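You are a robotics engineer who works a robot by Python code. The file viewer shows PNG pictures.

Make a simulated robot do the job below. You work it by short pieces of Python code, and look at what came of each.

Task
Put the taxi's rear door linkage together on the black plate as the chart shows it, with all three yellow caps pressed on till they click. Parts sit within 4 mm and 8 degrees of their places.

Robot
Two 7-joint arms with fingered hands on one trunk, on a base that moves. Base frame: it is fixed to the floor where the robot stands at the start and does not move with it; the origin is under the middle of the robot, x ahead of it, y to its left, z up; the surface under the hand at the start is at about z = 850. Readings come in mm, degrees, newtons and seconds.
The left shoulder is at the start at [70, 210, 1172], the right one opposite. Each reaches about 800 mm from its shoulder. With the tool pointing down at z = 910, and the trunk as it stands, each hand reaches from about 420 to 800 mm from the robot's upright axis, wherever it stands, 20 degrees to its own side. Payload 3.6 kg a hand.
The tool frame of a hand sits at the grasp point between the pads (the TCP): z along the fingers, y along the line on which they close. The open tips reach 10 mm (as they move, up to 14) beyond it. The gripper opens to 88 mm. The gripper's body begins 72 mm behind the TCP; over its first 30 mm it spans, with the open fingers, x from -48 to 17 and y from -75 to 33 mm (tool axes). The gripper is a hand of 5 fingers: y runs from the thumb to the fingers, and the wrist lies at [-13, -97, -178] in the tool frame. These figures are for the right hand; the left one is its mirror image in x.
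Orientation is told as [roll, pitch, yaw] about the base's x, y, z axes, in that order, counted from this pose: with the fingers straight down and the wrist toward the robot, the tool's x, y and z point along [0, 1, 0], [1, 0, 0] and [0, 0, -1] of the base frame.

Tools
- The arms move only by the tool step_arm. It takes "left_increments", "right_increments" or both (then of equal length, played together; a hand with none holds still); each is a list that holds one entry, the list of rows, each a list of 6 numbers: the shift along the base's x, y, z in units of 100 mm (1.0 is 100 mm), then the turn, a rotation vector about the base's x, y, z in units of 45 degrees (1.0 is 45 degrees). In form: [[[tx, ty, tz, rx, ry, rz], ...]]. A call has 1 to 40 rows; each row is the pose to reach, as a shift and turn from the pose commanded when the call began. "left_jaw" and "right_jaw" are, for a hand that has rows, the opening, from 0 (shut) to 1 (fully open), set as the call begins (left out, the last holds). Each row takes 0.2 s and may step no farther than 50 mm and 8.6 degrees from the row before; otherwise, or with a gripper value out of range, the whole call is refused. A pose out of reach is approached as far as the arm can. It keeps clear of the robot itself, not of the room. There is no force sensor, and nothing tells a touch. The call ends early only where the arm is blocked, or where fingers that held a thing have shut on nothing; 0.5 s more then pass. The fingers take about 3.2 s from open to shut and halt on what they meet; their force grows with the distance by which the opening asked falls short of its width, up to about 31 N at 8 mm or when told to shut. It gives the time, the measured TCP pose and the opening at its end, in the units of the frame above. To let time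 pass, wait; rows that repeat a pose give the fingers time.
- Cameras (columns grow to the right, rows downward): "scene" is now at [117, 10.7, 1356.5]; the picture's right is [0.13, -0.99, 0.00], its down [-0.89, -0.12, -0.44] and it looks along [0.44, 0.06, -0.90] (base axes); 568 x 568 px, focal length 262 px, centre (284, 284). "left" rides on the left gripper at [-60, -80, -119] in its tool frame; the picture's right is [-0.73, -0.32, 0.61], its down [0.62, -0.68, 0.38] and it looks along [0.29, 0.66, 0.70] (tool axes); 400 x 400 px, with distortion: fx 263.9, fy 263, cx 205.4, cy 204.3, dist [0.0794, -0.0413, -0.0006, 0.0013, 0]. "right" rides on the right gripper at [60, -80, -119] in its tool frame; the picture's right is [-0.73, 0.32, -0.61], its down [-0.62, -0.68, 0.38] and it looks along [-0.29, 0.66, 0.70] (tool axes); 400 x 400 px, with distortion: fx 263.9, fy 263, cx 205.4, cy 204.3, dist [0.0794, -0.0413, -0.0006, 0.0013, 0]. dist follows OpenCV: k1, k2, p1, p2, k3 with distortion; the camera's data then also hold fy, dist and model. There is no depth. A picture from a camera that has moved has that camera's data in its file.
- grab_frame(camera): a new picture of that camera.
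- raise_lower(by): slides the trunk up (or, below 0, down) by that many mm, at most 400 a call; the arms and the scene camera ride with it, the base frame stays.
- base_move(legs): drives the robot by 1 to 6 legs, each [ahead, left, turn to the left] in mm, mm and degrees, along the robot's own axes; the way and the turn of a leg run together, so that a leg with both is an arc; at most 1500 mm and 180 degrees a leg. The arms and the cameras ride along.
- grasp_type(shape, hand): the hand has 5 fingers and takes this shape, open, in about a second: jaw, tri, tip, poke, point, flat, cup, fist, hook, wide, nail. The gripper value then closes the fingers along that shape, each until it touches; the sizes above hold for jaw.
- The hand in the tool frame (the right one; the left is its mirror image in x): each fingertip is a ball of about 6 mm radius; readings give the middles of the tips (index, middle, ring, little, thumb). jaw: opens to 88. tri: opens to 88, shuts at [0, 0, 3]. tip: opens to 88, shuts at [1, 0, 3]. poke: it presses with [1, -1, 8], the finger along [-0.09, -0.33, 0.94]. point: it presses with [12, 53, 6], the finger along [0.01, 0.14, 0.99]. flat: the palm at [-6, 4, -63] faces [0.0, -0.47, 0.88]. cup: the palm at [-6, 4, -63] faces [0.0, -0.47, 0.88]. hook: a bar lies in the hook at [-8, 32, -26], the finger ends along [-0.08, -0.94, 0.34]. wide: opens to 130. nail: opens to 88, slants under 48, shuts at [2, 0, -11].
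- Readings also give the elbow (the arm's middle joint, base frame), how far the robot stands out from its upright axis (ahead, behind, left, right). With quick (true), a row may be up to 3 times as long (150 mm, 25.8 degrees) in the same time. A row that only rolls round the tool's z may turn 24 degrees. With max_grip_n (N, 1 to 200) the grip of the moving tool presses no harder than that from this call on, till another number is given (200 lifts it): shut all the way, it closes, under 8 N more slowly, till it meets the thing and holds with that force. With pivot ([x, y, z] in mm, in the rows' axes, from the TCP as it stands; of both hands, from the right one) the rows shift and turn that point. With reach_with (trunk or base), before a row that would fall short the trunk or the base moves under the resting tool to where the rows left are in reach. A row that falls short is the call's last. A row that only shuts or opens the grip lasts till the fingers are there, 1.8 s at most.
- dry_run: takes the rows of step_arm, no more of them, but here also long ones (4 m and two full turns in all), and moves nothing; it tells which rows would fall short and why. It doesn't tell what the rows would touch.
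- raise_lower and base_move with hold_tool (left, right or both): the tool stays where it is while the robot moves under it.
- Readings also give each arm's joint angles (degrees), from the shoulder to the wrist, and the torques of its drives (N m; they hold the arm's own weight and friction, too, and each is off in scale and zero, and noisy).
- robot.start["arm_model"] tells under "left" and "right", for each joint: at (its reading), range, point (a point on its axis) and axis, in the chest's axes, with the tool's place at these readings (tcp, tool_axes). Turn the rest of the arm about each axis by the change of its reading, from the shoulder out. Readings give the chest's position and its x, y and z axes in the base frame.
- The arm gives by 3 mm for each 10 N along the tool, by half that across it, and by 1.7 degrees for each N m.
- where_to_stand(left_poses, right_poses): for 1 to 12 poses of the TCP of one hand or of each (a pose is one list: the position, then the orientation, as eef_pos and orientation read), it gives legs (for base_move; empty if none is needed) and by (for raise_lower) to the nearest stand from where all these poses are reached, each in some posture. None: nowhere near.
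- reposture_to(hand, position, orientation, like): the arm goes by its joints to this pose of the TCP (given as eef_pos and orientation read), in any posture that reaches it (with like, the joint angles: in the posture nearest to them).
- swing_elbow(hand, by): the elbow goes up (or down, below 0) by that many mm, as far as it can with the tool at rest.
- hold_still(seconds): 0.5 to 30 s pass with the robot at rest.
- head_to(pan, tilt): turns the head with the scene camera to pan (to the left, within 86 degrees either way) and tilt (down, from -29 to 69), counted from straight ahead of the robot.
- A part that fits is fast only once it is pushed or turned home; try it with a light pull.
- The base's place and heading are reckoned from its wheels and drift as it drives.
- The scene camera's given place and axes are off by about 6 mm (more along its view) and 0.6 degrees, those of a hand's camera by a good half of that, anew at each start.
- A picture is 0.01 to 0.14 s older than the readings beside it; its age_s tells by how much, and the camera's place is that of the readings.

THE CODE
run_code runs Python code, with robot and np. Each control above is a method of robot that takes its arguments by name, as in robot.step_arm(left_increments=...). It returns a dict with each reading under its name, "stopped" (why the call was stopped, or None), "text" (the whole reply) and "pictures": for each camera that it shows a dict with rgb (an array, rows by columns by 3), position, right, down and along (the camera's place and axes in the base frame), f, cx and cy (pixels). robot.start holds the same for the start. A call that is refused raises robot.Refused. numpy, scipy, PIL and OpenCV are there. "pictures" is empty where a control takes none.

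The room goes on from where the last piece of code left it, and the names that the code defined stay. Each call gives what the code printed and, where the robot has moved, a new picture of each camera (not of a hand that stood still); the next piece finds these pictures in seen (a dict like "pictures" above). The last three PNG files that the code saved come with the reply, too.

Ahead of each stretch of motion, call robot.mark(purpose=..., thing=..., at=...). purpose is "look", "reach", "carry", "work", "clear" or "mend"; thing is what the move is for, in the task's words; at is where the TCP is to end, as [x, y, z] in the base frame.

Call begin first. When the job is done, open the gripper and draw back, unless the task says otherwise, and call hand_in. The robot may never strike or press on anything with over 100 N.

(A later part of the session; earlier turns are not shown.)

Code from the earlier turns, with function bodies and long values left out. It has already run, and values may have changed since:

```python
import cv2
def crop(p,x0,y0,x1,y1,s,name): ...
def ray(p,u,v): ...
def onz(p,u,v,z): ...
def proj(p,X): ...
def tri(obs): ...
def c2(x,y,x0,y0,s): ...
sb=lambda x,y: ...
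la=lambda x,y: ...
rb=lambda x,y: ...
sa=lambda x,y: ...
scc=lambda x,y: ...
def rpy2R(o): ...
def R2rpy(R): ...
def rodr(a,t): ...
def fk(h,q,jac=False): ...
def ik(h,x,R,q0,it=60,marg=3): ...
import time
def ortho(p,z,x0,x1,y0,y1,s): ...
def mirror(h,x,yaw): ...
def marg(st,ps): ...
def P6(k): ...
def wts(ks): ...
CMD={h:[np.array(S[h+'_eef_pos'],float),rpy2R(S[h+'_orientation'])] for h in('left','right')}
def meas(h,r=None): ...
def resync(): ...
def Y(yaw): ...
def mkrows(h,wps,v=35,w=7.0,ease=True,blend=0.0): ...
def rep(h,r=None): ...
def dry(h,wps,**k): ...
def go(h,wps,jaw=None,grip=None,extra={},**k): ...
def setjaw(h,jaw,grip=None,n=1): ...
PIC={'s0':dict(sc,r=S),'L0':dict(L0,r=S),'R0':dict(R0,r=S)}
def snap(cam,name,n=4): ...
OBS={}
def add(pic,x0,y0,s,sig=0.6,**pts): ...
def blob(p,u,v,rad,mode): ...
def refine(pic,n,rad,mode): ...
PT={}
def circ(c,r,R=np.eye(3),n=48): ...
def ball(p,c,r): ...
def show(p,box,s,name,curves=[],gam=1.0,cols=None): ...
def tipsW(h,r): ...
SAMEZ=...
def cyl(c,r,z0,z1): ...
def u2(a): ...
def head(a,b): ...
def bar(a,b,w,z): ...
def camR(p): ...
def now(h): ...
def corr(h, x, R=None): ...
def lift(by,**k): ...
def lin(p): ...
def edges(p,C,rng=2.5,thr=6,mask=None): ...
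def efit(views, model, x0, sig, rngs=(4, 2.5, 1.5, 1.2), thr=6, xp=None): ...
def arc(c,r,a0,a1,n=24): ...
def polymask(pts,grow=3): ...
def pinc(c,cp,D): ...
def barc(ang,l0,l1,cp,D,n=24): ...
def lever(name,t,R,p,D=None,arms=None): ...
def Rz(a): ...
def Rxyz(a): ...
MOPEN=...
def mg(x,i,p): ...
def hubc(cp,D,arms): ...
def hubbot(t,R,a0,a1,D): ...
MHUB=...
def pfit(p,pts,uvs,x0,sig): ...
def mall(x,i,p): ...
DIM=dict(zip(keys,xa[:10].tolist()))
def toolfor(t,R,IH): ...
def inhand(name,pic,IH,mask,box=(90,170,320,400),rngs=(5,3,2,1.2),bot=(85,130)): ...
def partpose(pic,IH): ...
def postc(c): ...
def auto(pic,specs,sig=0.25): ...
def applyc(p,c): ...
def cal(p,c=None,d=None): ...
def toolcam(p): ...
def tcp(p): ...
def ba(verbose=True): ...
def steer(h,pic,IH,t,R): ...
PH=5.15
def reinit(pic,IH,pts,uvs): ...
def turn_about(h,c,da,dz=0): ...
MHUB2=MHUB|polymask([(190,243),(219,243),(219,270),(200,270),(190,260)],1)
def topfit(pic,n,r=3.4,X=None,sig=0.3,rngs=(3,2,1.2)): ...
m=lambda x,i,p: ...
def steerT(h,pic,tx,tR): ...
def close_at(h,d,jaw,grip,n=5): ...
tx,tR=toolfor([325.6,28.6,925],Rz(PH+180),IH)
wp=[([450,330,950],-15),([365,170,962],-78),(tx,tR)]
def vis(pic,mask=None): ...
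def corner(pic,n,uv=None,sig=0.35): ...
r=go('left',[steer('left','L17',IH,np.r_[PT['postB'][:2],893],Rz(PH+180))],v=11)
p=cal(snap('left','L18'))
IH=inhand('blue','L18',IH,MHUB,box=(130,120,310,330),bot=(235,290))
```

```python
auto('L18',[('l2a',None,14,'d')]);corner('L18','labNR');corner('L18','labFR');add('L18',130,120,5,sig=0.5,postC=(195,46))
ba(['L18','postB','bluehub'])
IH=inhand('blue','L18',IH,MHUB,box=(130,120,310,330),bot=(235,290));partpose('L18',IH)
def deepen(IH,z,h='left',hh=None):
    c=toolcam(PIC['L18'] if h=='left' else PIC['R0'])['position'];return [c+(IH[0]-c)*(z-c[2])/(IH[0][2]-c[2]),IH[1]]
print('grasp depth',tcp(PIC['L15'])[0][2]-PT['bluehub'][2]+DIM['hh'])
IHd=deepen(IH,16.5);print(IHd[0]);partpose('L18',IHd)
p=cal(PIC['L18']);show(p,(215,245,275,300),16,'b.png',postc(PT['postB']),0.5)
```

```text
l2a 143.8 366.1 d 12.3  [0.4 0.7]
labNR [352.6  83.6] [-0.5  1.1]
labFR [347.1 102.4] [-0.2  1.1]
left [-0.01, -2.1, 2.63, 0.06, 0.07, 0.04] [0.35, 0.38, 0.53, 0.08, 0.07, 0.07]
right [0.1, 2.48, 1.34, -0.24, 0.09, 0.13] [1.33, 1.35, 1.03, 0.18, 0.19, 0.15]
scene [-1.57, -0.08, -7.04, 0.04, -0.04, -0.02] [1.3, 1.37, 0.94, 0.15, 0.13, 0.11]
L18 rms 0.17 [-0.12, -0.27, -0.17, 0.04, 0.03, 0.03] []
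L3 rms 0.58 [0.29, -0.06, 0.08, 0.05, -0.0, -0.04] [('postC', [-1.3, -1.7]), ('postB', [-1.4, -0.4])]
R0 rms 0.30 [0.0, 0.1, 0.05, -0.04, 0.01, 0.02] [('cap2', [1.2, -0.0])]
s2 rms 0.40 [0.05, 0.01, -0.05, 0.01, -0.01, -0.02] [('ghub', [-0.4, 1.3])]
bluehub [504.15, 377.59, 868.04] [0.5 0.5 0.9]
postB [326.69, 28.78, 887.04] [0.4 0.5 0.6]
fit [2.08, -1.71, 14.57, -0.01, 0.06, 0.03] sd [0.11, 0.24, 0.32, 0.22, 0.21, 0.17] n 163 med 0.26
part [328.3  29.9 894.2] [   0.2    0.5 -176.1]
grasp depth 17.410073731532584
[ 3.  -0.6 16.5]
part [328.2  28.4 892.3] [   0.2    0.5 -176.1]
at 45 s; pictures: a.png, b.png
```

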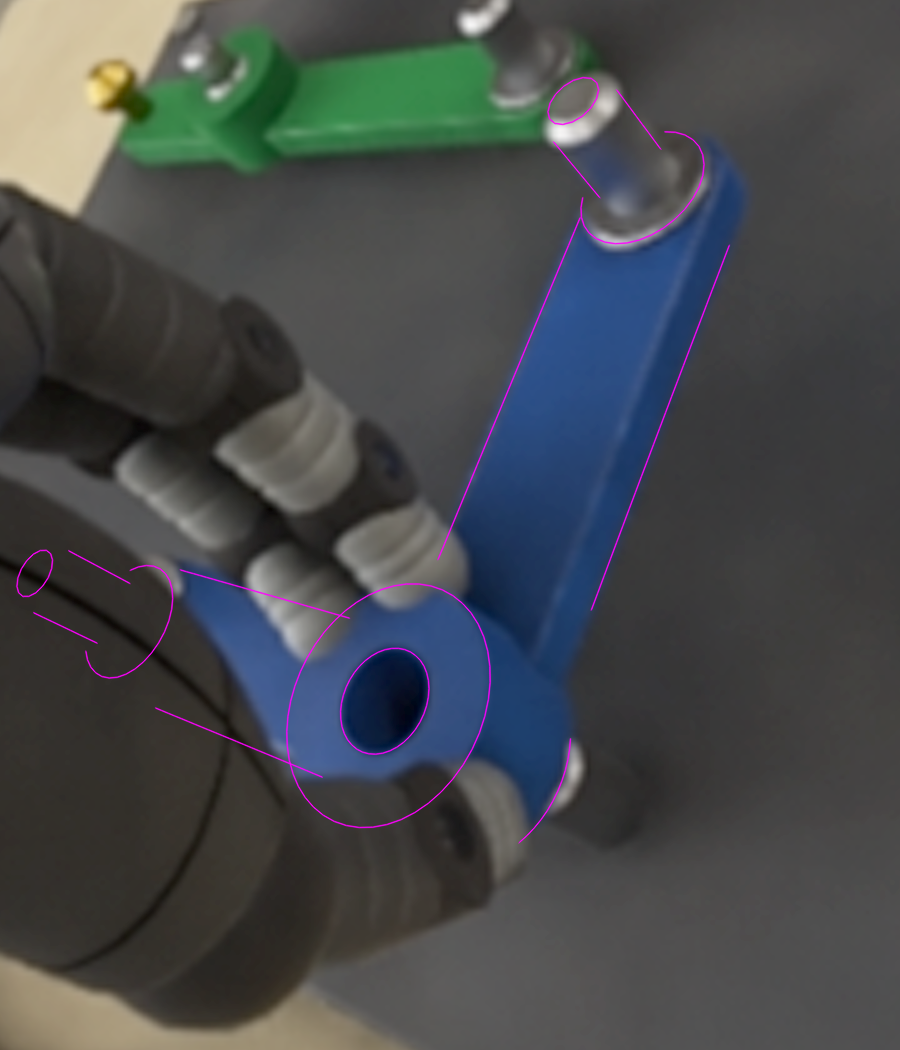

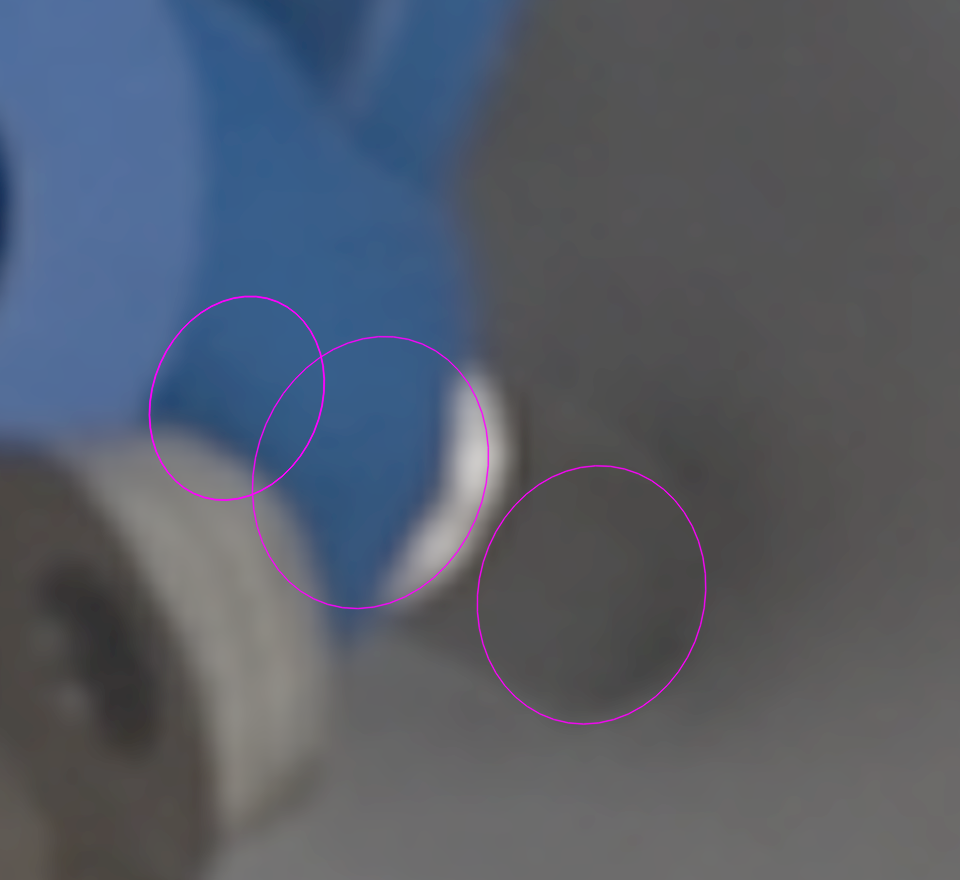

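```python
OBS.pop(('L3','postC'));OBS.pop(('L3','postB'));OBS.pop(('s2','ghub'))
IHd=deepen(IH,16.2)
w0=steer('left','L18',IHd,np.r_[PT['postB'][:2],889.5],Rz(PH+180));w=steer('left','L18',IHd,np.r_[PT['postB'][:2],881],Rz(PH+180))
r=go('left',[w0,w],v=4.5)
time.sleep(0.3)
p=cal(snap('left','L19'))
auto('L19',[('l2a',None,14,'d')]);corner('L19','labNR');corner('L19','labFR');ba(['L19','postB'])
IH=inhand('blue','L19',IH,MHUB,box=(130,100,310,330),bot=(235,290));partpose('L19',IH);IHd=deepen(IH,16.2);partpose('L19',IHd)
```

```text
t 46.2 stopped None | left [324.   30.6 897.2] [  -3.4   -3.7 -125.6] cmd [325.3  29.2 897.8] [  -3.    -3.7 -125.2] w 17.8
   q [ 35.7  28.1 -74.5  87.3  85.4 -66.9 -80.2] tq [6.72, 2.05, 3.76, 5.57, 0.61, 0.11, -0.05] elb [ 241.3  329.  1160.2] chest [   3.3    0.5 1387.1]
l2a 126.1 365.6 d 12.3  [ 0.9 -0.1]
labNR [351.4  76.1] [0.5 0.1]
labFR [344.8  95.6] [0.4 0.1]
left [-0.08, -2.13, 2.61, 0.04, 0.09, 0.05] [0.36, 0.38, 0.52, 0.08, 0.08, 0.07]
right [0.05, 2.47, 1.42, -0.25, 0.09, 0.13] [1.32, 1.35, 1.02, 0.18, 0.19, 0.15]
scene [-1.49, 0.08, -6.92, 0.05, -0.05, -0.01] [1.3, 1.39, 0.92, 0.16, 0.13, 0.11]
L19 rms 0.03 [-0.22, -0.05, -0.14, 0.0, -0.04, 0.03] []
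R0 rms 0.30 [0.0, 0.1, 0.06, -0.04, 0.01, 0.02] [('cap2', [1.2, -0.0])]
postB [326.67, 28.87, 887.11] [0.4 0.5 0.6]
fit [1.86, -2.22, 13.9, -0.1, 0.45, 0.34] sd [0.1, 0.24, 0.34, 0.21, 0.23, 0.18] n 165 med 0.23
part [325.3  31.4 882.6] [  -0.5    0.5 -174.5]
part [325.3  29.6 880.4] [  -0.5    0.5 -174.5]
at 46 s; pictures: scene, left, a.png
```

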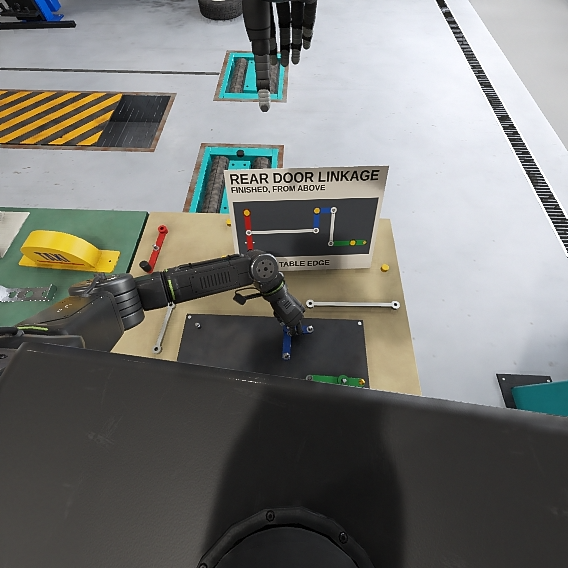

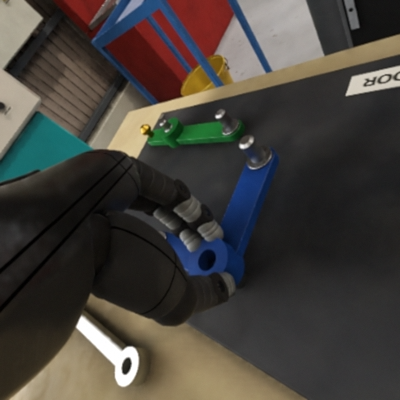

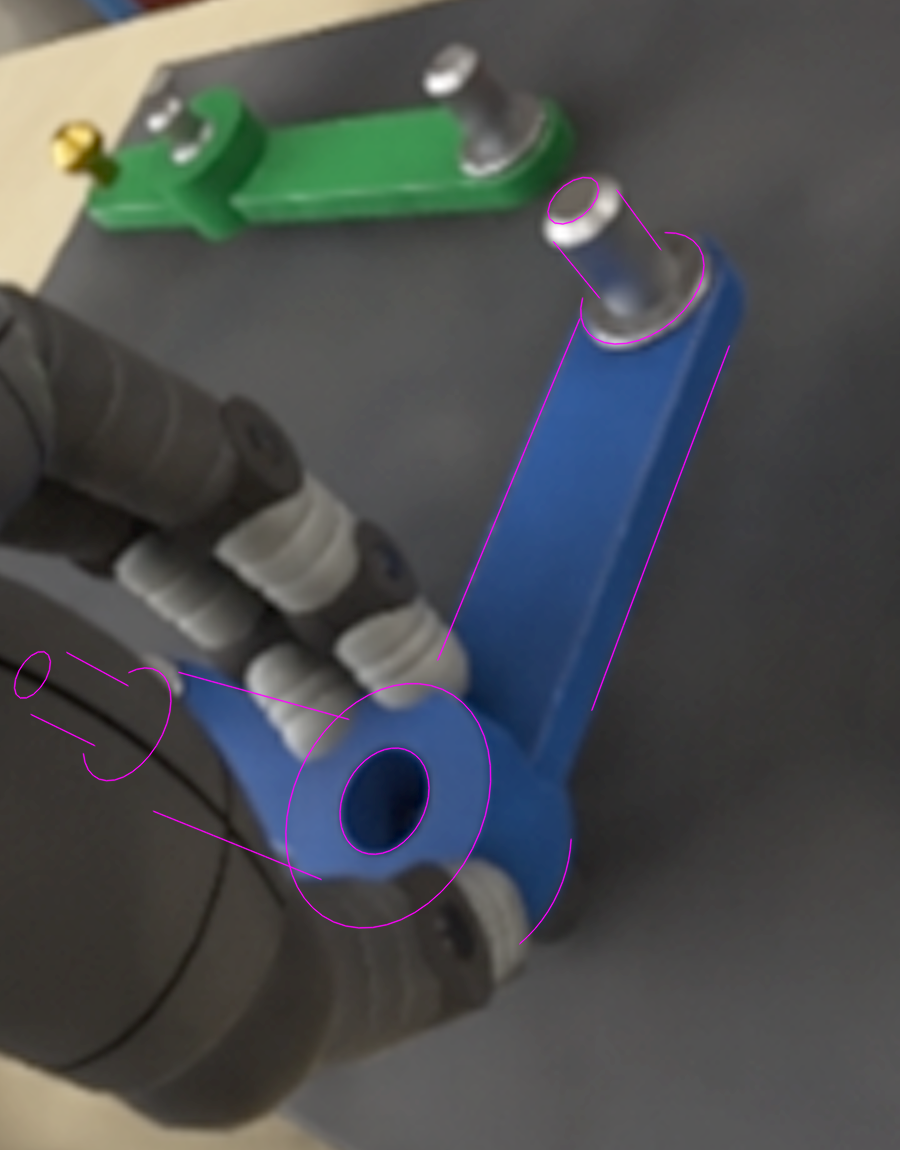

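```python
c=CMD['left'][0]
r=go('left',[(c+[0.9,-0.6,-2],None),(c+[1.0,-0.7,-19],None)],v=5)
time.sleep(0.3)
p=cal(snap('left','L20'))
auto('L20',[('l2a',None,14,'d')]);corner('L20','labNR');corner('L20','labFR');ba(['L20','postB'])
IH=inhand('blue','L20',IHd,MHUB2,box=(130,90,310,330),bot=(235,290));partpose('L20',IH);IHd=deepen(IH,16.2);partpose('L20',IHd)
```

```text
t 47.9 stopped None | left [325.1  30.7 877.1] [  -3.3   -3.7 -125.7] cmd [326.3  28.5 878.8] [  -3.    -3.7 -125.2] w 17.8
   q [ 34.6  26.4 -74.7  83.   85.3 -65.9 -83.4] tq [6.56, 1.4, 3.28, 4.8, 0.73, -0.04, 0.03] elb [ 242.8  323.7 1155.3] chest [   3.6    0.7 1387.1]
l2a 104.5 363.0 d 13.1  [-1.4  0.3]
labNR [346.3  52.8] [-0.8 -0.7]
labFR [339.1  73.1] [-0.8 -0.6]
left [-0.06, -2.12, 2.66, 0.05, 0.09, 0.05] [0.36, 0.37, 0.51, 0.08, 0.08, 0.07]
right [0.09, 2.47, 1.4, -0.24, 0.09, 0.13] [1.32, 1.35, 1.02, 0.18, 0.19, 0.15]
scene [-1.53, -0.04, -6.98, 0.04, -0.05, -0.01] [1.3, 1.39, 0.91, 0.16, 0.13, 0.11]
L20 rms 0.04 [0.36, 0.11, 0.37, -0.01, 0.07, 0.0] []
R0 rms 0.30 [0.0, 0.1, 0.06, -0.04, 0.01, 0.02] [('cap2', [1.2, -0.0])]
postB [326.68, 28.84, 887.18] [0.3 0.5 0.6]
fit [1.72, -4.05, 10.93, 0.89, 3.18, 0.52] sd [0.14, 0.33, 0.5, 0.21, 0.3, 0.2] n 120 med 0.19
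part [327.6  32.6 866.4] [   0.3    3.7 -174.1]
part [327.5  28.6 861.1] [   0.3    3.7 -174.1]
at 48 s; pictures: scene, left, a.png
```

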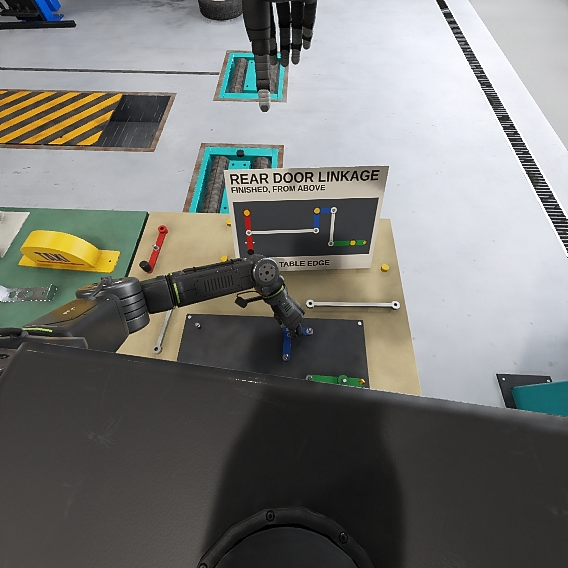

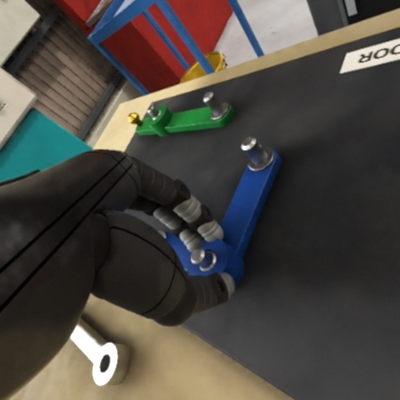

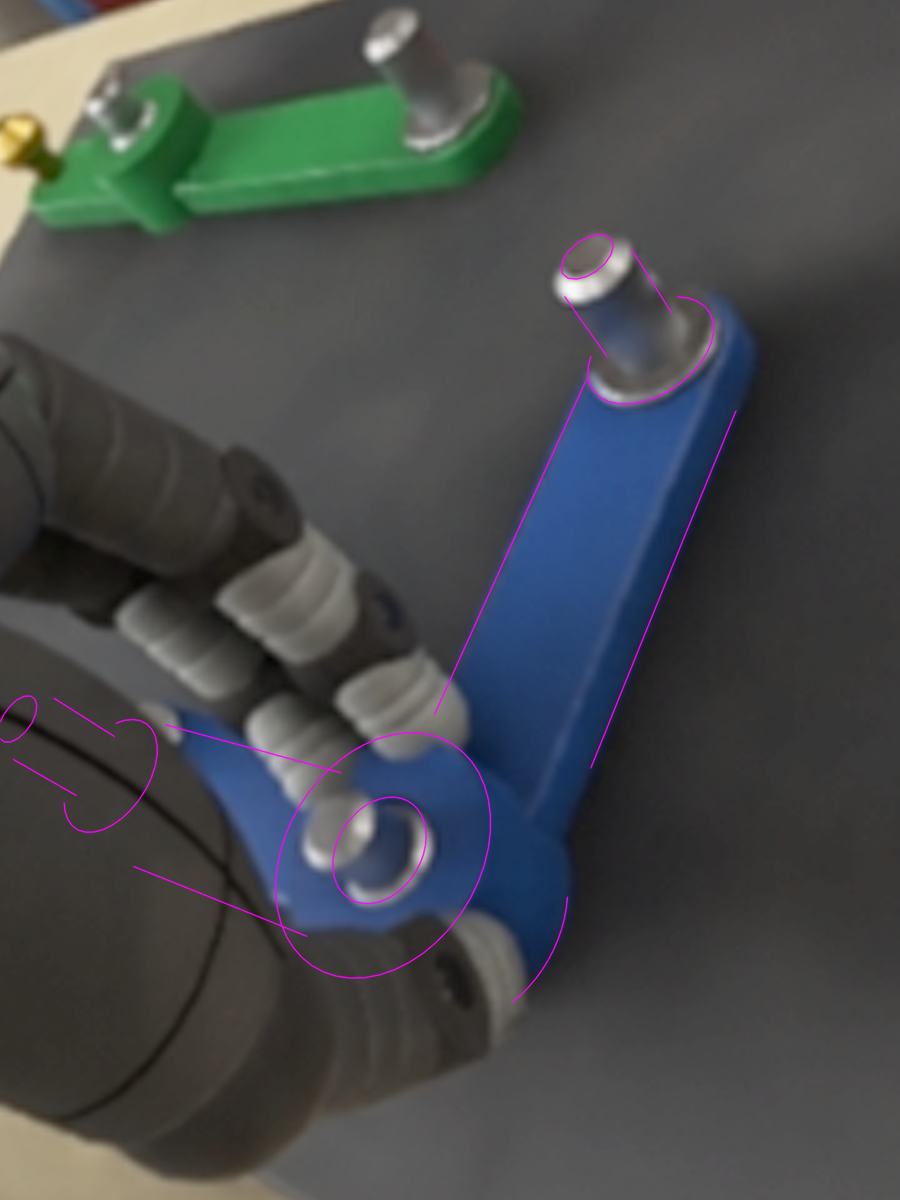

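```python
p=cal(PIC['L20']);q=onz(p,*c2(587,257,130,90,5),887.3);print(q,head(PT['postB'],q))
robot.mark(purpose='clear',thing='blue bell crank',at=[328,32,930])
r=setjaw('left',40)
snap('left','L21')
r=go('left',[([328,32,930],None)],v=22)
time.sleep(0.3);snap('left','L22')
for k in('L21','L22'):
    auto(k,[('l2a',None,14,'d')]);corner(k,'labNR');corner(k,'labFR')
ba(['postB'])
views=[(cal(PIC[k]),MOPEN) for k in('L21','L22')]
m=lambda x,i,p:lever('blue',x[:3],Rz(x[3]),p)[1:]+lever('green',np.r_[x[4:6],x[2]],Rz(x[6]),p)[1:]
xb=efit(views,m,[326.7,28.8,860,-175.5,210,-127.5,93.5],[1,1,1,3,1,1,2])
show(views[1][0],(140,110,340,330),6,'a.png',m(xb,1,views[1][0]),0.7)
seeds=[np.array(q) for q in([4,23,-3,79,8,-48,26],[-5,-2,-76,89,-41,-80,65],[35,26,-75,83,85,-66,-83],[20,0,40,70,-60,-50,100],[-20,-10,0,100,-40,-70,120],[20,0,40,70,-90,-50,140])]
RH=head(PT['redpin'],PT['redhub']);print('red',PT['redhub'],PT['redpin'],PT['knob'],RH,head(PT['knob'],PT['redhub']))
for cz in(1280,1340,1387,1400):
    for nm,pos,yw in(('P',[535,491,860],92.7),('P+',[535,491,930],92.7),('T',[218,270,869],95),('T+',[218,270,930],95)):
        res=[ik('left',np.array(pos)-[3,1,cz],Y(yw),q0,marg=0.5) for q0 in seeds];res=[a for a in res if a[1]<1]
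        if res: b=max(res,key=lambda a:a[2]);print(cz,nm,round(b[2]),b[0],b[3][3]+[3,1,cz])
        else: print(cz,nm,'-')
```

```text
[250.7  23.7 887.3] -176.0922602198346
t 49.3 stopped None | left [325.   31.1 876.9] [  -3.4   -3.7 -125.8] cmd [326.3  28.5 878.8] [  -3.    -3.7 -125.2] w 39.8
   q [ 34.5  26.5 -74.7  82.9  85.5 -65.9 -83.6] tq [6.6, 1.19, 3.09, 4.53, 0.37, 0.08, -0.01] elb [ 242.8  323.7 1155.3] chest [   3.1    0.5 1387.1]
   tips [[-7.1, 26.6, 3.9], [7.5, 26.6, 4.0], [20.5, -6.0, -49.2], [31.5, -7.8, -54.9], [0.1, -26.5, 1.9]]
t 50.7 stopped None | left [326.3  32.9 929.3] [  -3.3   -3.9 -125.7] cmd [328.  32. 930.] [  -3.    -3.7 -125.2] w 39.9
   q [ 37.2  30.5 -73.   93.3  85.8 -69.5 -76.1] tq [6.97, 2.04, 3.78, 4.7, 0.42, 0.06, 0.01] elb [ 245.3  342.3 1169.1] chest [   3.2    0.5 1387.1]
l2a 103.8 362.8 d 13.0  [-1.3  0.2]
labNR [345.3  53.5] [-1.1 -0.2]
labFR [338.3  73.7] [-0.9 -0.4]
l2a 156.8 362.2 d 11.4  [-0.6 -1.1]
labNR [356.9 104.5] [-1.6  0.4]
labFR [351.2 122.1] [-1.6  0. ]
left [-0.07, -2.13, 2.63, 0.06, 0.1, 0.04] [0.35, 0.37, 0.51, 0.08, 0.08, 0.07]
right [0.2, 2.47, 1.34, -0.25, 0.09, 0.13] [1.32, 1.35, 1.01, 0.18, 0.19, 0.15]
scene [-1.49, -0.15, -7.1, 0.03, -0.04, -0.0] [1.3, 1.39, 0.9, 0.16, 0.13, 0.11]
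R0 rms 0.29 [0.01, 0.1, 0.05, -0.04, 0.01, 0.02] [('cap2', [1.2, -0.0])]
postB [326.66, 28.74, 887.28] [0.3 0.4 0.6]
fit [325.98, 29.37, 861.65, -176.03, 211.55, -125.22, 93.48] sd [0.04, 0.07, 0.09, 0.05, 0.09, 0.16, 0.05] n 688 med 0.30
red [619.5 494.5 868.2] [544.8 491.  876.6] [464.1 487.  894.4] 2.6476149315537505 2.7514713034298075
1280 P 18 [ 46.6  -5.1  59.2  59.3 -71.7 -63.1  57.4] [ 305.3  207.5 1080.6]
1280 P+ 13 [ 53.1  -9.9  62.9  70.8 -75.6 -66.8  46.7] [ 324.6  182.3 1107.8]
1280 T -
1280 T+ -
1340 P 21 [ 43.    2.1  52.4  43.1 -68.4 -59.6  70.8] [ 292.7  244.2 1129.6]
1340 P+ 17 [ 47.6  -6.1  60.2  61.3 -72.5 -63.5  55.6] [ 308.3  202.6 1144.3]
1340 T 0 [-34.3 -22.5   5.6 124.8 -51.7 -80.5  82. ] [ -65.1   95.  1088.9]
1340 T+ -
1387 P -
1387 P+ 20 [ 43.8  -1.   55.2  50.4 -69.2 -61.3  65.1] [ 296.   228.3 1178. ]
1387 T 3 [-32.8 -17.3   5.  114.8 -49.4 -78.1  90.6] [ -63.4  120.8 1124.8]
1387 T+ -
1400 P -
1400 P+ 21 [ 43.2   0.7  53.6  46.5 -68.7 -60.4  68.2] [ 293.8  236.9 1189.6]
1400 T 4 [-32.2 -16.3   5.  111.9 -49.1 -77.   92.7] [ -61.2  125.9 1135. ]
1400 T+ -
at 51 s; pictures: scene, left, a.png
```

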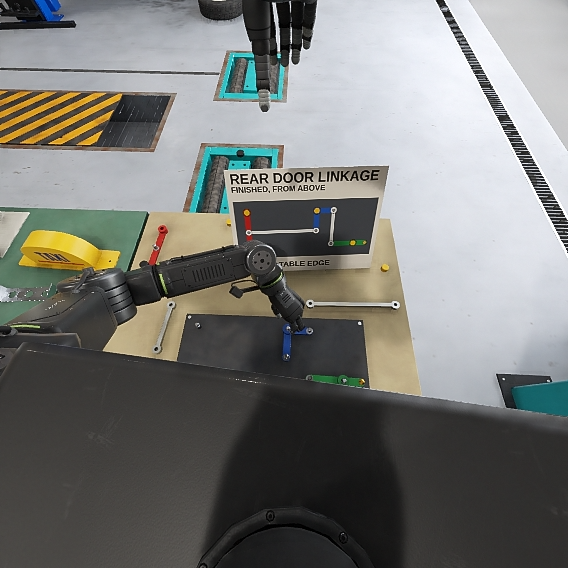

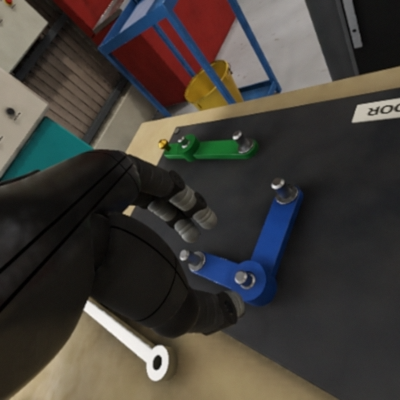

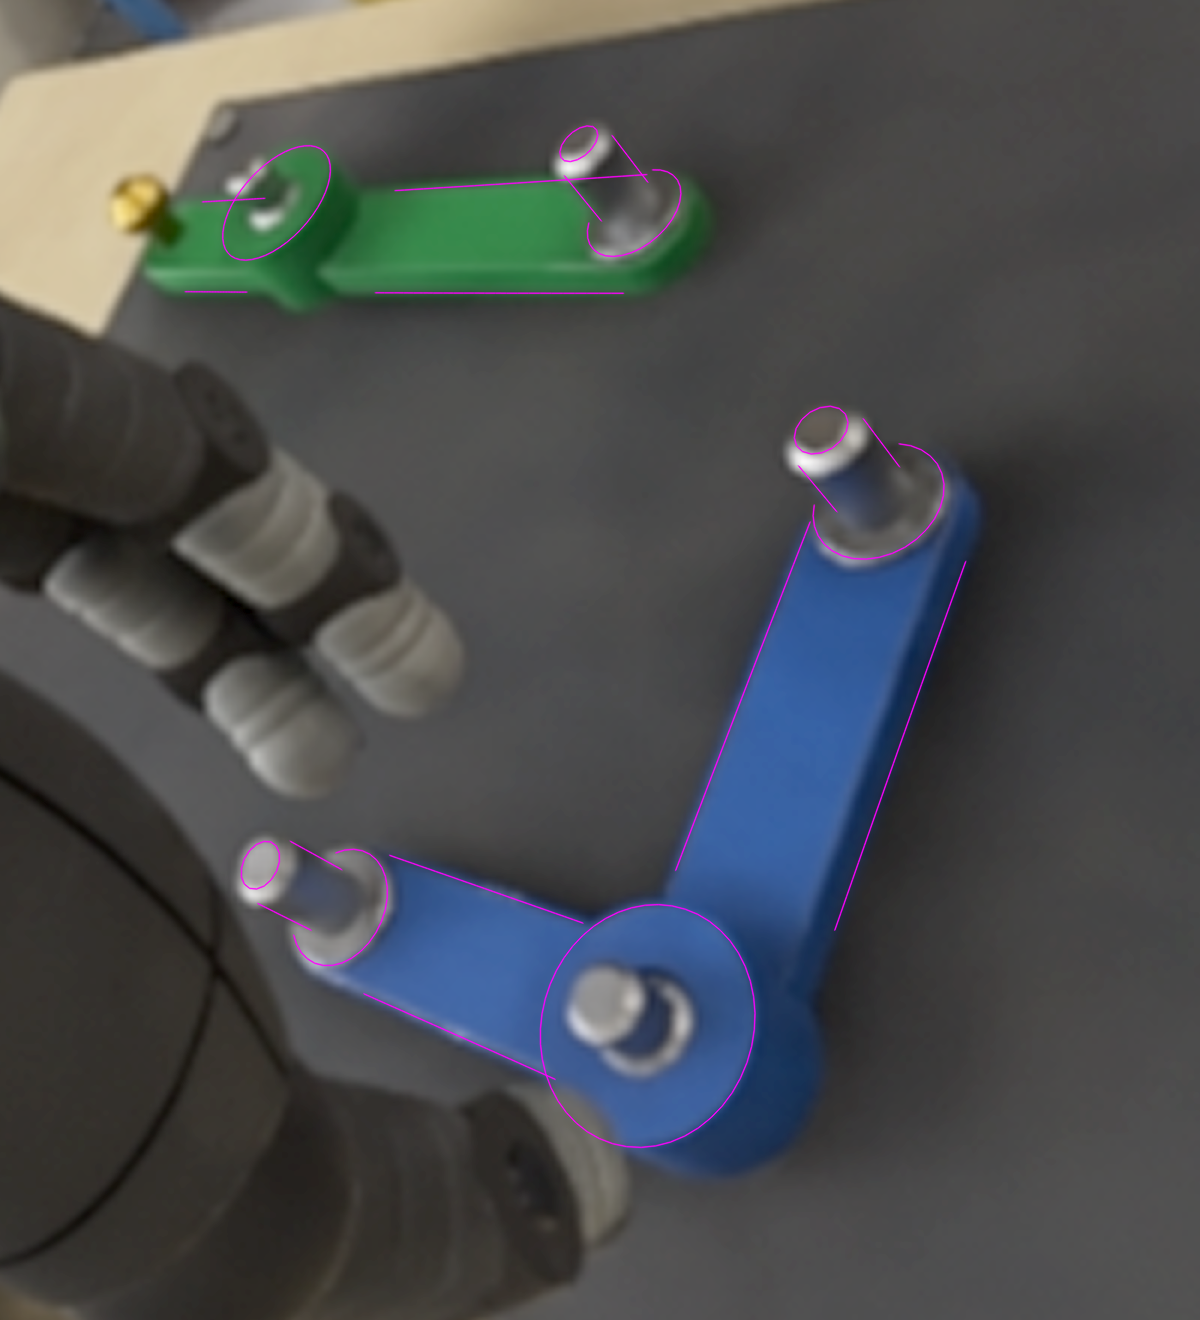

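```python
add('L22',140,110,6,sig=0.3,postB=(599,1004),pinBS=(259,865),pinBL=(821,430),pinG=(578,143))
add('L20',130,90,5,sig=0.3,postB=(331,832),pinG=(389,31))
add('L19',130,100,5,sig=0.4,pinG=(449,66))
add('L12',170,190,6,sig=0.3,pinG=(119,1040))
SAMEZ.append((['pinBS','pinBL','pinG','pinR'],0.15))
ba(['postB','postC','pinBS','pinBL','pinG','l1a','l1b'])
mid=(PT['l1a']+PT['l1b'])/2;lh=head(PT['l1b'],PT['l1a']);print(mid,lh,np.linalg.norm(PT['l1a']-PT['l1b']),np.linalg.norm(PT['pinBS']-PT['pinG']))
robot.mark(purpose='reach',thing='short link',at=[float(mid[0]),float(mid[1]),861])
wp=[([310,200,955],-107),([mid[0],mid[1],915],lh-90),([mid[0],mid[1],885],lh-90)]
dry('left',wp+[([mid[0],mid[1],861],lh-90)],blend=1.2,v=45)
r=go('left',wp,blend=1.2,v=45,jaw=30)
time.sleep(0.5)
p=cal(snap('left','L23'));print(tcp(PIC['L23'])[0],r['left_fingertips']);vis('L23')
show(p,(0,0,400,400),3,'a.png',[circ(PT[n],5.2) for n in('l1a','l1b')],0.8)
```

```text
left [0.01, -2.16, 2.6, 0.06, 0.08, 0.05] [0.35, 0.37, 0.5, 0.07, 0.07, 0.07]
right [0.23, 2.5, 1.29, -0.25, 0.09, 0.13] [1.31, 1.35, 1.01, 0.18, 0.19, 0.15]
scene [-1.52, -0.19, -7.19, 0.02, -0.04, -0.0] [1.29, 1.39, 0.89, 0.16, 0.13, 0.11]
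R0 rms 0.30 [0.01, 0.1, 0.05, -0.04, 0.01, 0.02] [('cap2', [1.2, -0.0])]
l1a [357.29, 378.48, 862.62] [0.3 0.3 0.5]
l1b [227.5, 376.65, 862.59] [0.3 0.4 0.5]
pinBL [250.58, 23.01, 886.93] [0.4 0.4 0.5]
pinBS [330.2, -31.88, 886.93] [0.3 0.6 0.5]
pinG [205.21, -42.58, 886.93] [0.4 0.4 0.5]
postB [326.84, 28.72, 887.38] [0.2 0.4 0.6]
postC [210.01, -127.71, 887.48] [0.4 0.3 0.5]
[292.4 377.6 862.6] 0.8115595912811875 129.80074995712056 125.45073753831188
12 rows: every row is in reach
left fingertips at the last pose, as now bent (base frame): [[284.0, 353.0, 857.0], [299.0, 353.0, 857.0], [312.0, 385.0, 908.0], [321.0, 386.0, 913.0], [291.0, 406.0, 859.0]]
t 53.4 stopped None | left [290.5 378.  883.8] [ -0.5  -0.4 -90. ] cmd [292.4 377.6 885. ] [  0.    0.  -89.2] w 30.3
   q [  11.    73.3  -58.3   85.6  123.4  -47.7 -113.6] tq [3.71, 10.51, 3.33, 0.96, 0.19, -0.16, -0.04] elb [ 107.2  498.  1278.8] chest [   3.4    3.1 1387.1]
[290.7 379.6 884.4] [[-6.6, 21.4, 3.1], [8.1, 20.9, 2.7], [20.3, -6.1, -45.7], [31.9, -6.9, -51.9], [0.4, -21.8, 2.4]]
cap2 (np.float64(45.9), np.float64(116.5)); l1b (np.float64(315.0), np.float64(201.0)); l2a (np.float64(87.9), np.float64(113.8)); plFR (np.float64(95.4), np.float64(69.9)); postB (np.float64(110.3), np.float64(76.3)); st1 (np.float64(281.0), np.float64(72.4)); st2 (np.float64(259.3), np.float64(62.0)); boltFR (np.float64(97.6), np.float64(65.8)); boltNL (np.float64(367.0), np.float64(23.1)); l2b (np.float64(76.7), np.float64(74.1)); labFL (np.float64(256.1), np.float64(24.7)); labFR (np.float64(201.2), np.float64(7.0)); labNL (np.float64(270.6), np.float64(7.8)); pinBL (np.float64(144.7), np.float64(32.5)); pinBS (np.float64(105.7), np.float64(64.0));
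at 53 s; pictures: scene, left, a.png
```

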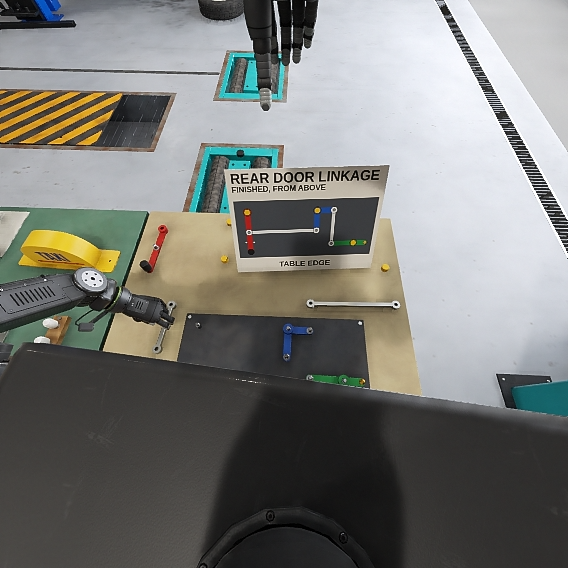

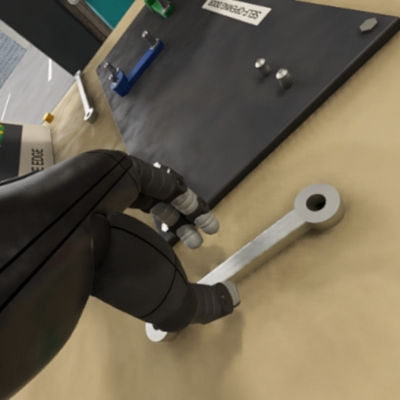

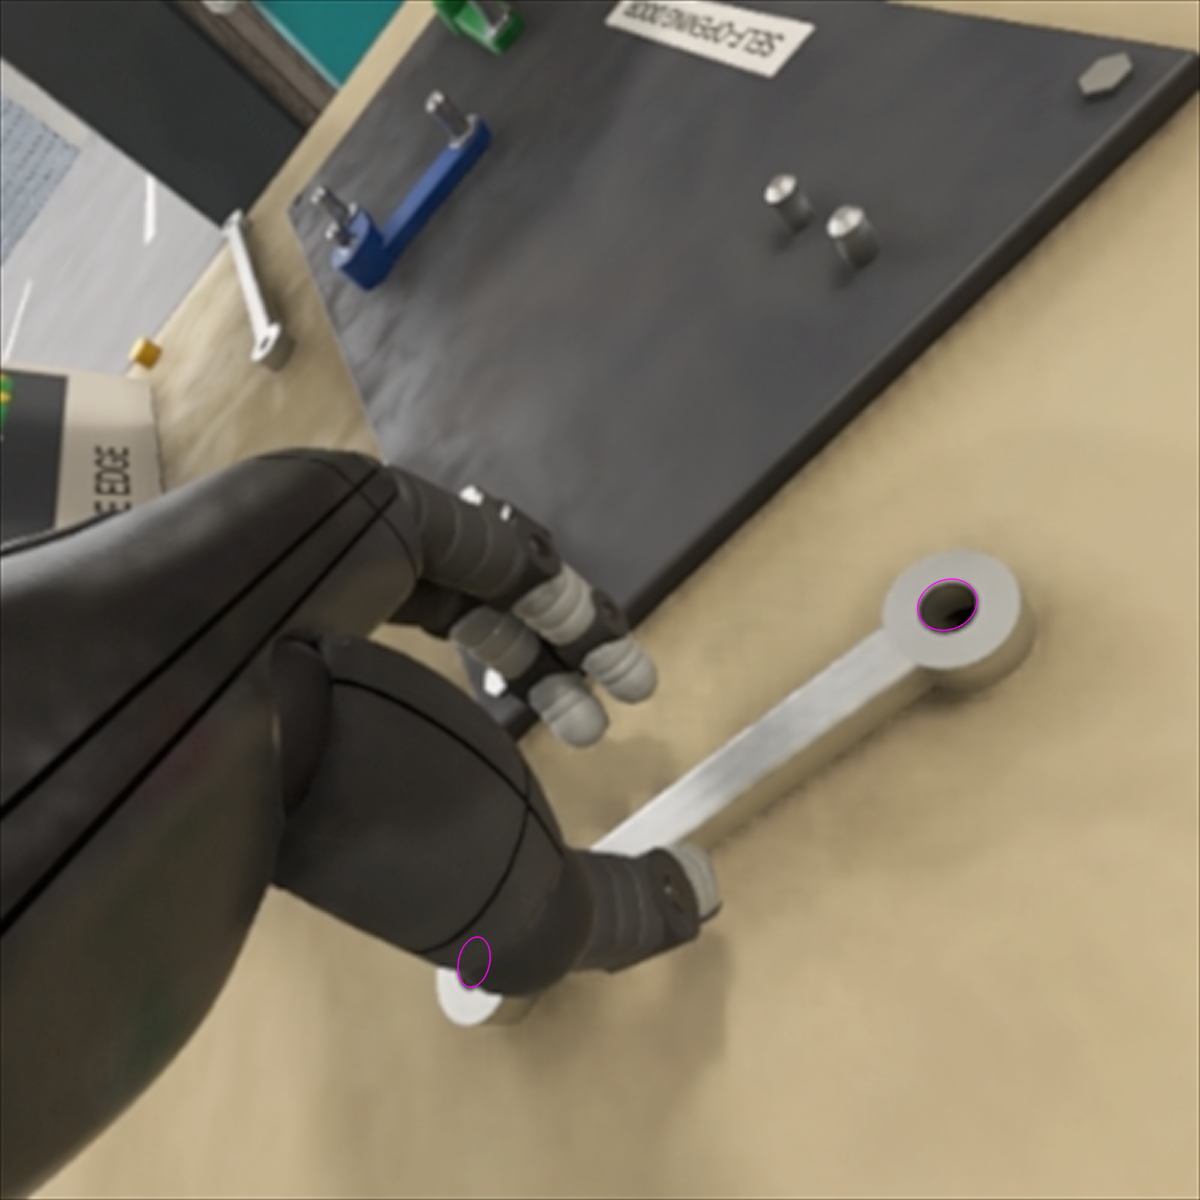

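```python
auto('L23',[('l1b',None,16,'d'),('boltNL',None,15,'b')]);corner('L23','labFL');corner('L23','labNL');corner('L23','labFR');add('L23',0,0,3,sig=0.4,st1=(845,220),st2=(780,188))
ba(['L23','l1a','l1b','st1','st2','postA'])
M30=polymask([(0,183),(40,170),(88,150),(125,152),(175,170),(205,200),(220,228),(198,250),(176,245),(192,283),(235,280),(241,302),(200,325),(165,333),(92,297),(60,352),(0,400)],2)
LD=dict(rh=5.2,ro=12,w=5,h=11.5)
def link(t,R,p,L,D=None):
    # origin: top face, centre of eye 0; +x toward eye 1
    D=D or LD;cp=R.T@(p['position']-t);C=[]
    for e,(a0,a1) in((0,(30,330)),(L,(-150,150))):
        C+=[circ([e,0,0],D['rh'],n=32),arc([e,0,0],D['ro'],a0,a1,40)]
    for k in(1,-1): C.append(np.linspace([14,k*D['w'],0],[L-14,k*D['w'],0],int(L/3)))
    k=np.sign(cp[1]);C.append(np.linspace([16,k*D['w'],-D['h']],[L-16,k*D['w'],-D['h']],int(L/4)))
    for e in(0,L):
        a=head([e,0],cp);c=arc([e,0,-D['h']],D['ro'],a-65,a+65,16);C.append(c)
    return [c@R.T+t for c in C]
p=cal(PIC['L23']);LS=np.linalg.norm(PT['l1a']-PT['l1b'])
m=lambda x,i,p:link(x[:3],Rz(x[3]),p,LS,dict(zip(LD,x[4:])))
xl=efit([(p,M30)],m,np.r_[PT['l1b'],lh,5.2,12,5,11.5],[1,1,0.05,1,.5,.5,.5,1.5],rngs=(2.5,1.5,1.2),thr=4)
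show(p,(130,170,360,350),5,'a.png',m(xl,0,p),0.8)
LD=dict(zip(LD,xl[4:].tolist()))
tx=xl[:3]+u2(xl[3])*60;tx[2]=860.6;print(tx)
r=go('left',[steerT('left','L23',tx,xl[3]-90)],v=9)
time.sleep(0.3)
p=cal(snap('left','L24'));auto('L24',[('l1b',None,18,'d')]);ba(['L24']);x,R=tcp(PIC['L24']);print(x,R.T@(PT['l1b']-x),R.T@(PT['l1a']-x),r['left_fingertips'])
```

```text
l1b 315.7 202.2 d 18.4  [0.6 1.2]
boltNL 368.0 23.8 d 13.4  [1.  0.7]
labFL [256.5  25.1] [0.4 0.4]
labNL [271.2   8.3] [0.6 0.5]
labFR [201.1   7. ] [-0.1  0. ]
left [0.03, -2.19, 2.68, 0.05, 0.07, 0.05] [0.35, 0.35, 0.49, 0.07, 0.07, 0.06]
right [0.27, 2.52, 1.33, -0.24, 0.08, 0.13] [1.31, 1.35, 1.01, 0.18, 0.19, 0.15]
scene [-1.48, -0.37, -7.19, 0.01, -0.05, 0.0] [1.28, 1.37, 0.89, 0.15, 0.13, 0.11]
L2 rms 0.27 [0.01, 0.66, 0.03, -0.05, 0.02, 0.07] [('plFR', [-0.6, -0.8])]
L23 rms 0.06 [-0.15, -0.36, 0.17, 0.0, 0.0, -0.03] []
R0 rms 0.29 [0.01, 0.1, 0.05, -0.04, 0.01, 0.02] [('cap2', [1.2, -0.0])]
l1a [357.35, 378.54, 862.54] [0.3 0.3 0.5]
l1b [227.57, 376.85, 862.5] [0.3 0.4 0.5]
postA [303.0, 277.36, 887.31] [0.5 0.6 0.6]
st1 [187.43, 281.96, 872.22] [0.4 0.8 0.8]
st2 [190.16, 252.37, 872.21] [0.4 0.9 0.7]
fit [227.67, 376.78, 862.52, 0.92, 5.2, 12.03, 5.46, 10.84] sd [0.03, 0.04, 0.05, 0.04, 0.03, 0.03, 0.04, 0.21] n 174 med 0.19
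[287.7 377.7 860.6]
t 55.4 stopped None | left [288.3 377.7 859.9] [  0.2   0.2 -89.1] cmd [289.4 376.1 861.1] [  0.4   0.3 -88.3] w 30.3
   q [  12.1   70.3  -61.5   81.8  124.5  -45.2 -116.2] tq [3.8, 10.42, 3.14, 1.48, 0.13, -0.01, 0.05] elb [ 108.8  489.9 1262.2] chest [   3.2    3.2 1387.3]
l1b 298.5 187.4 d 20.3  [-1.3 -0.7]
left [0.05, -2.2, 2.67, 0.05, 0.07, 0.05] [0.35, 0.35, 0.49, 0.07, 0.07, 0.06]
right [0.28, 2.54, 1.32, -0.24, 0.08, 0.13] [1.31, 1.35, 1.01, 0.18, 0.19, 0.15]
scene [-1.49, -0.32, -7.16, 0.01, -0.04, 0.0] [1.28, 1.37, 0.89, 0.15, 0.13, 0.11]
L2 rms 0.26 [-0.05, 0.62, 0.07, -0.04, 0.02, 0.07] [('plFR', [-0.6, -0.8])]
L24 rms 0.03 [0.31, 0.21, -0.1, -0.03, 0.05, 0.01] []
R0 rms 0.29 [0.01, 0.1, 0.05, -0.04, 0.01, 0.02] [('cap2', [1.2, -0.0])]
[288.8 377.1 859.2] [-61.2  -0.6  -3.6] [68.6 -0.3 -3.2] [[-6.6, 21.4, 3.1], [8.1, 20.9, 2.7], [20.3, -6.1, -45.7], [31.9, -6.9, -51.9], [0.4, -21.8, 2.4]]
at 55 s; pictures: scene, left, a.png
```

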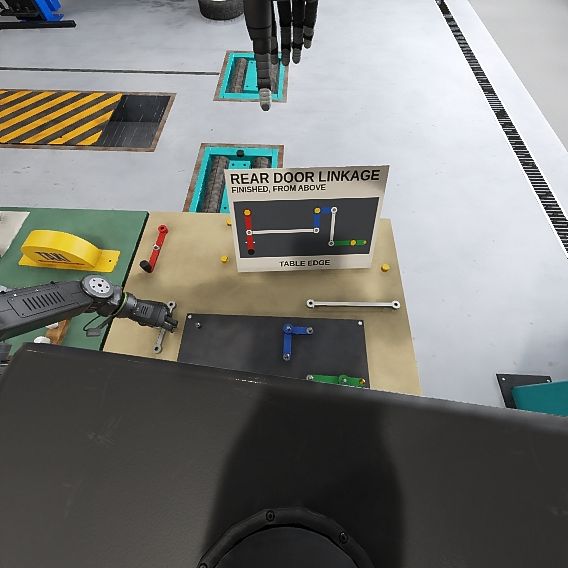

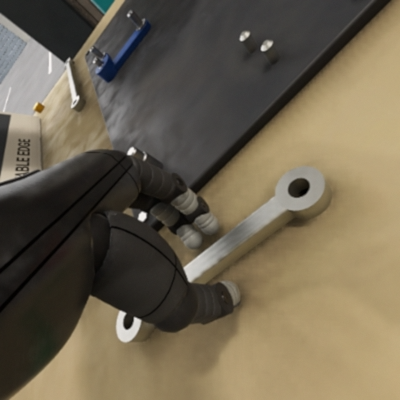

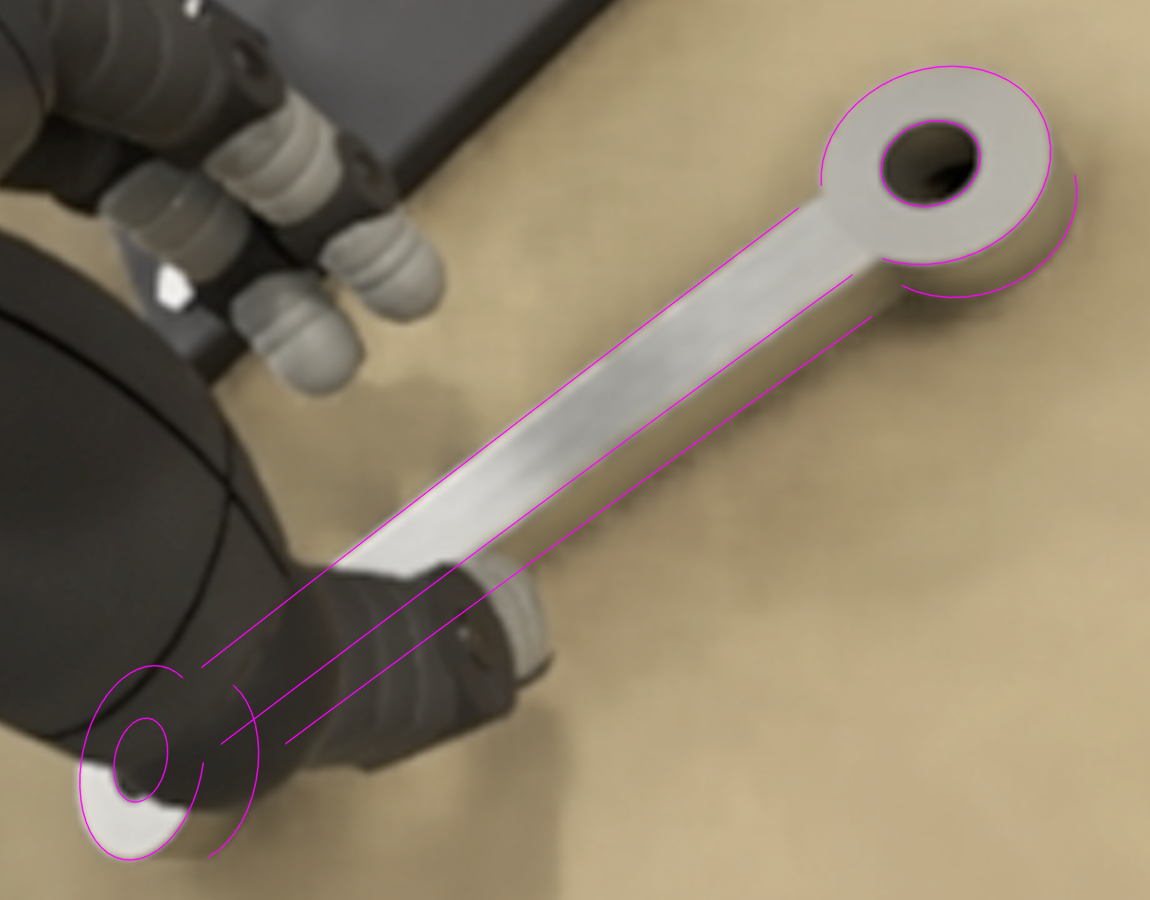

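```python
r=close_at('left',[0,0,0.6],0,13,n=7)
robot.mark(purpose='carry',thing='short link',at=[264,-37,879])
r=go('left',[(CMD['left'][0]+[0,-4,50],None)],v=16);print(r['left_fingertips'])
time.sleep(0.3)
snap('left','L25')
MLK=polymask([(0,183),(40,170),(88,150),(125,152),(178,178),(212,210),(220,238),(196,258),(180,255),(186,268),(225,255),(233,275),(222,295),(190,314),(160,322),(92,297),(60,352),(0,400)],2)
x,R=tcp(PIC['L24']);IH=[R.T@(PT['l1b']-x),R.T@Rz(0.85)]
def inlink(pic,IH,L,mask=None,box=(90,150,350,360),rngs=(6,3,2,1.2),sig=[1.5,1.5,1.5,5,3,3]):
    q=toolcam(PIC[pic]);m=lambda x,i,p:link(x[:3],IH[1]@Rxyz(x[3:]),p,L)
    x=efit([(q,MLK if mask is None else mask)],m,np.r_[IH[0],0,0,0],sig,rngs=rngs,thr=5)
    show(q,box,5,'a.png',m(x,0,q),0.7)
    return [x[:3],IH[1]@Rxyz(x[3:])]
def eyes(pic,IH,L):
    t,R=partpose(pic,IH);a=t+R@[0,0,-11.5];b=t+R@[L,0,-11.5];print('eye bottoms',a,b);return a,b
IH=inlink('L25',IH,LS);eyes('L25',IH,LS)
```

```text
t 58.3 stopped None | left [288.9 377.1 861.9] [  0.2   0.1 -89.1] cmd [289.4 376.1 861.7] [  0.4   0.3 -88.3] w 6.0
   q [  12.1   70.4  -61.5   82.1  124.4  -45.2 -116. ] tq [3.44, 11.15, 2.98, 1.27, 0.23, -0.05, 0.0] elb [ 110.4  490.2 1265.9] chest [   3.2    3.2 1387.3]
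[[-6.9, 7.6, 3.1], [9.6, 6.3, 3.8], [20.7, -4.6, -53.5], [31.7, -5.6, -58.1], [-0.3, -12.1, 2.4]]
t 60.0 stopped None | left [288.  374.5 911.6] [  0.2   0.2 -89.1] cmd [289.4 372.1 911.7] [  0.4   0.3 -88.3] w 4.5
   q [  12.    78.8  -60.1   93.4  124.2  -44.1 -110.2] tq [3.2, 10.86, 3.59, 1.12, 0.33, -0.15, -0.06] elb [ 103.7  507.4 1306. ] chest [   3.3    3.3 1387.3]
[[-8.2, 7.4, 3.3], [4.9, 7.0, 3.7], [21.0, -3.6, -55.8], [31.3, -5.3, -59.2], [-0.3, -12.1, 2.4]]
fit [-61.16, -0.73, -3.3, -14.18, 0.25, -0.02] sd [0.09, 0.42, 0.68, 0.69, 0.31, 0.21] n 62 med 0.36
part [226.7 374.3 914. ] [-14.    0.3   0.9]
eye bottoms [226.7 371.5 902.8] [356.5 373.5 902.2]
at 60 s; pictures: scene, left, a.png
```

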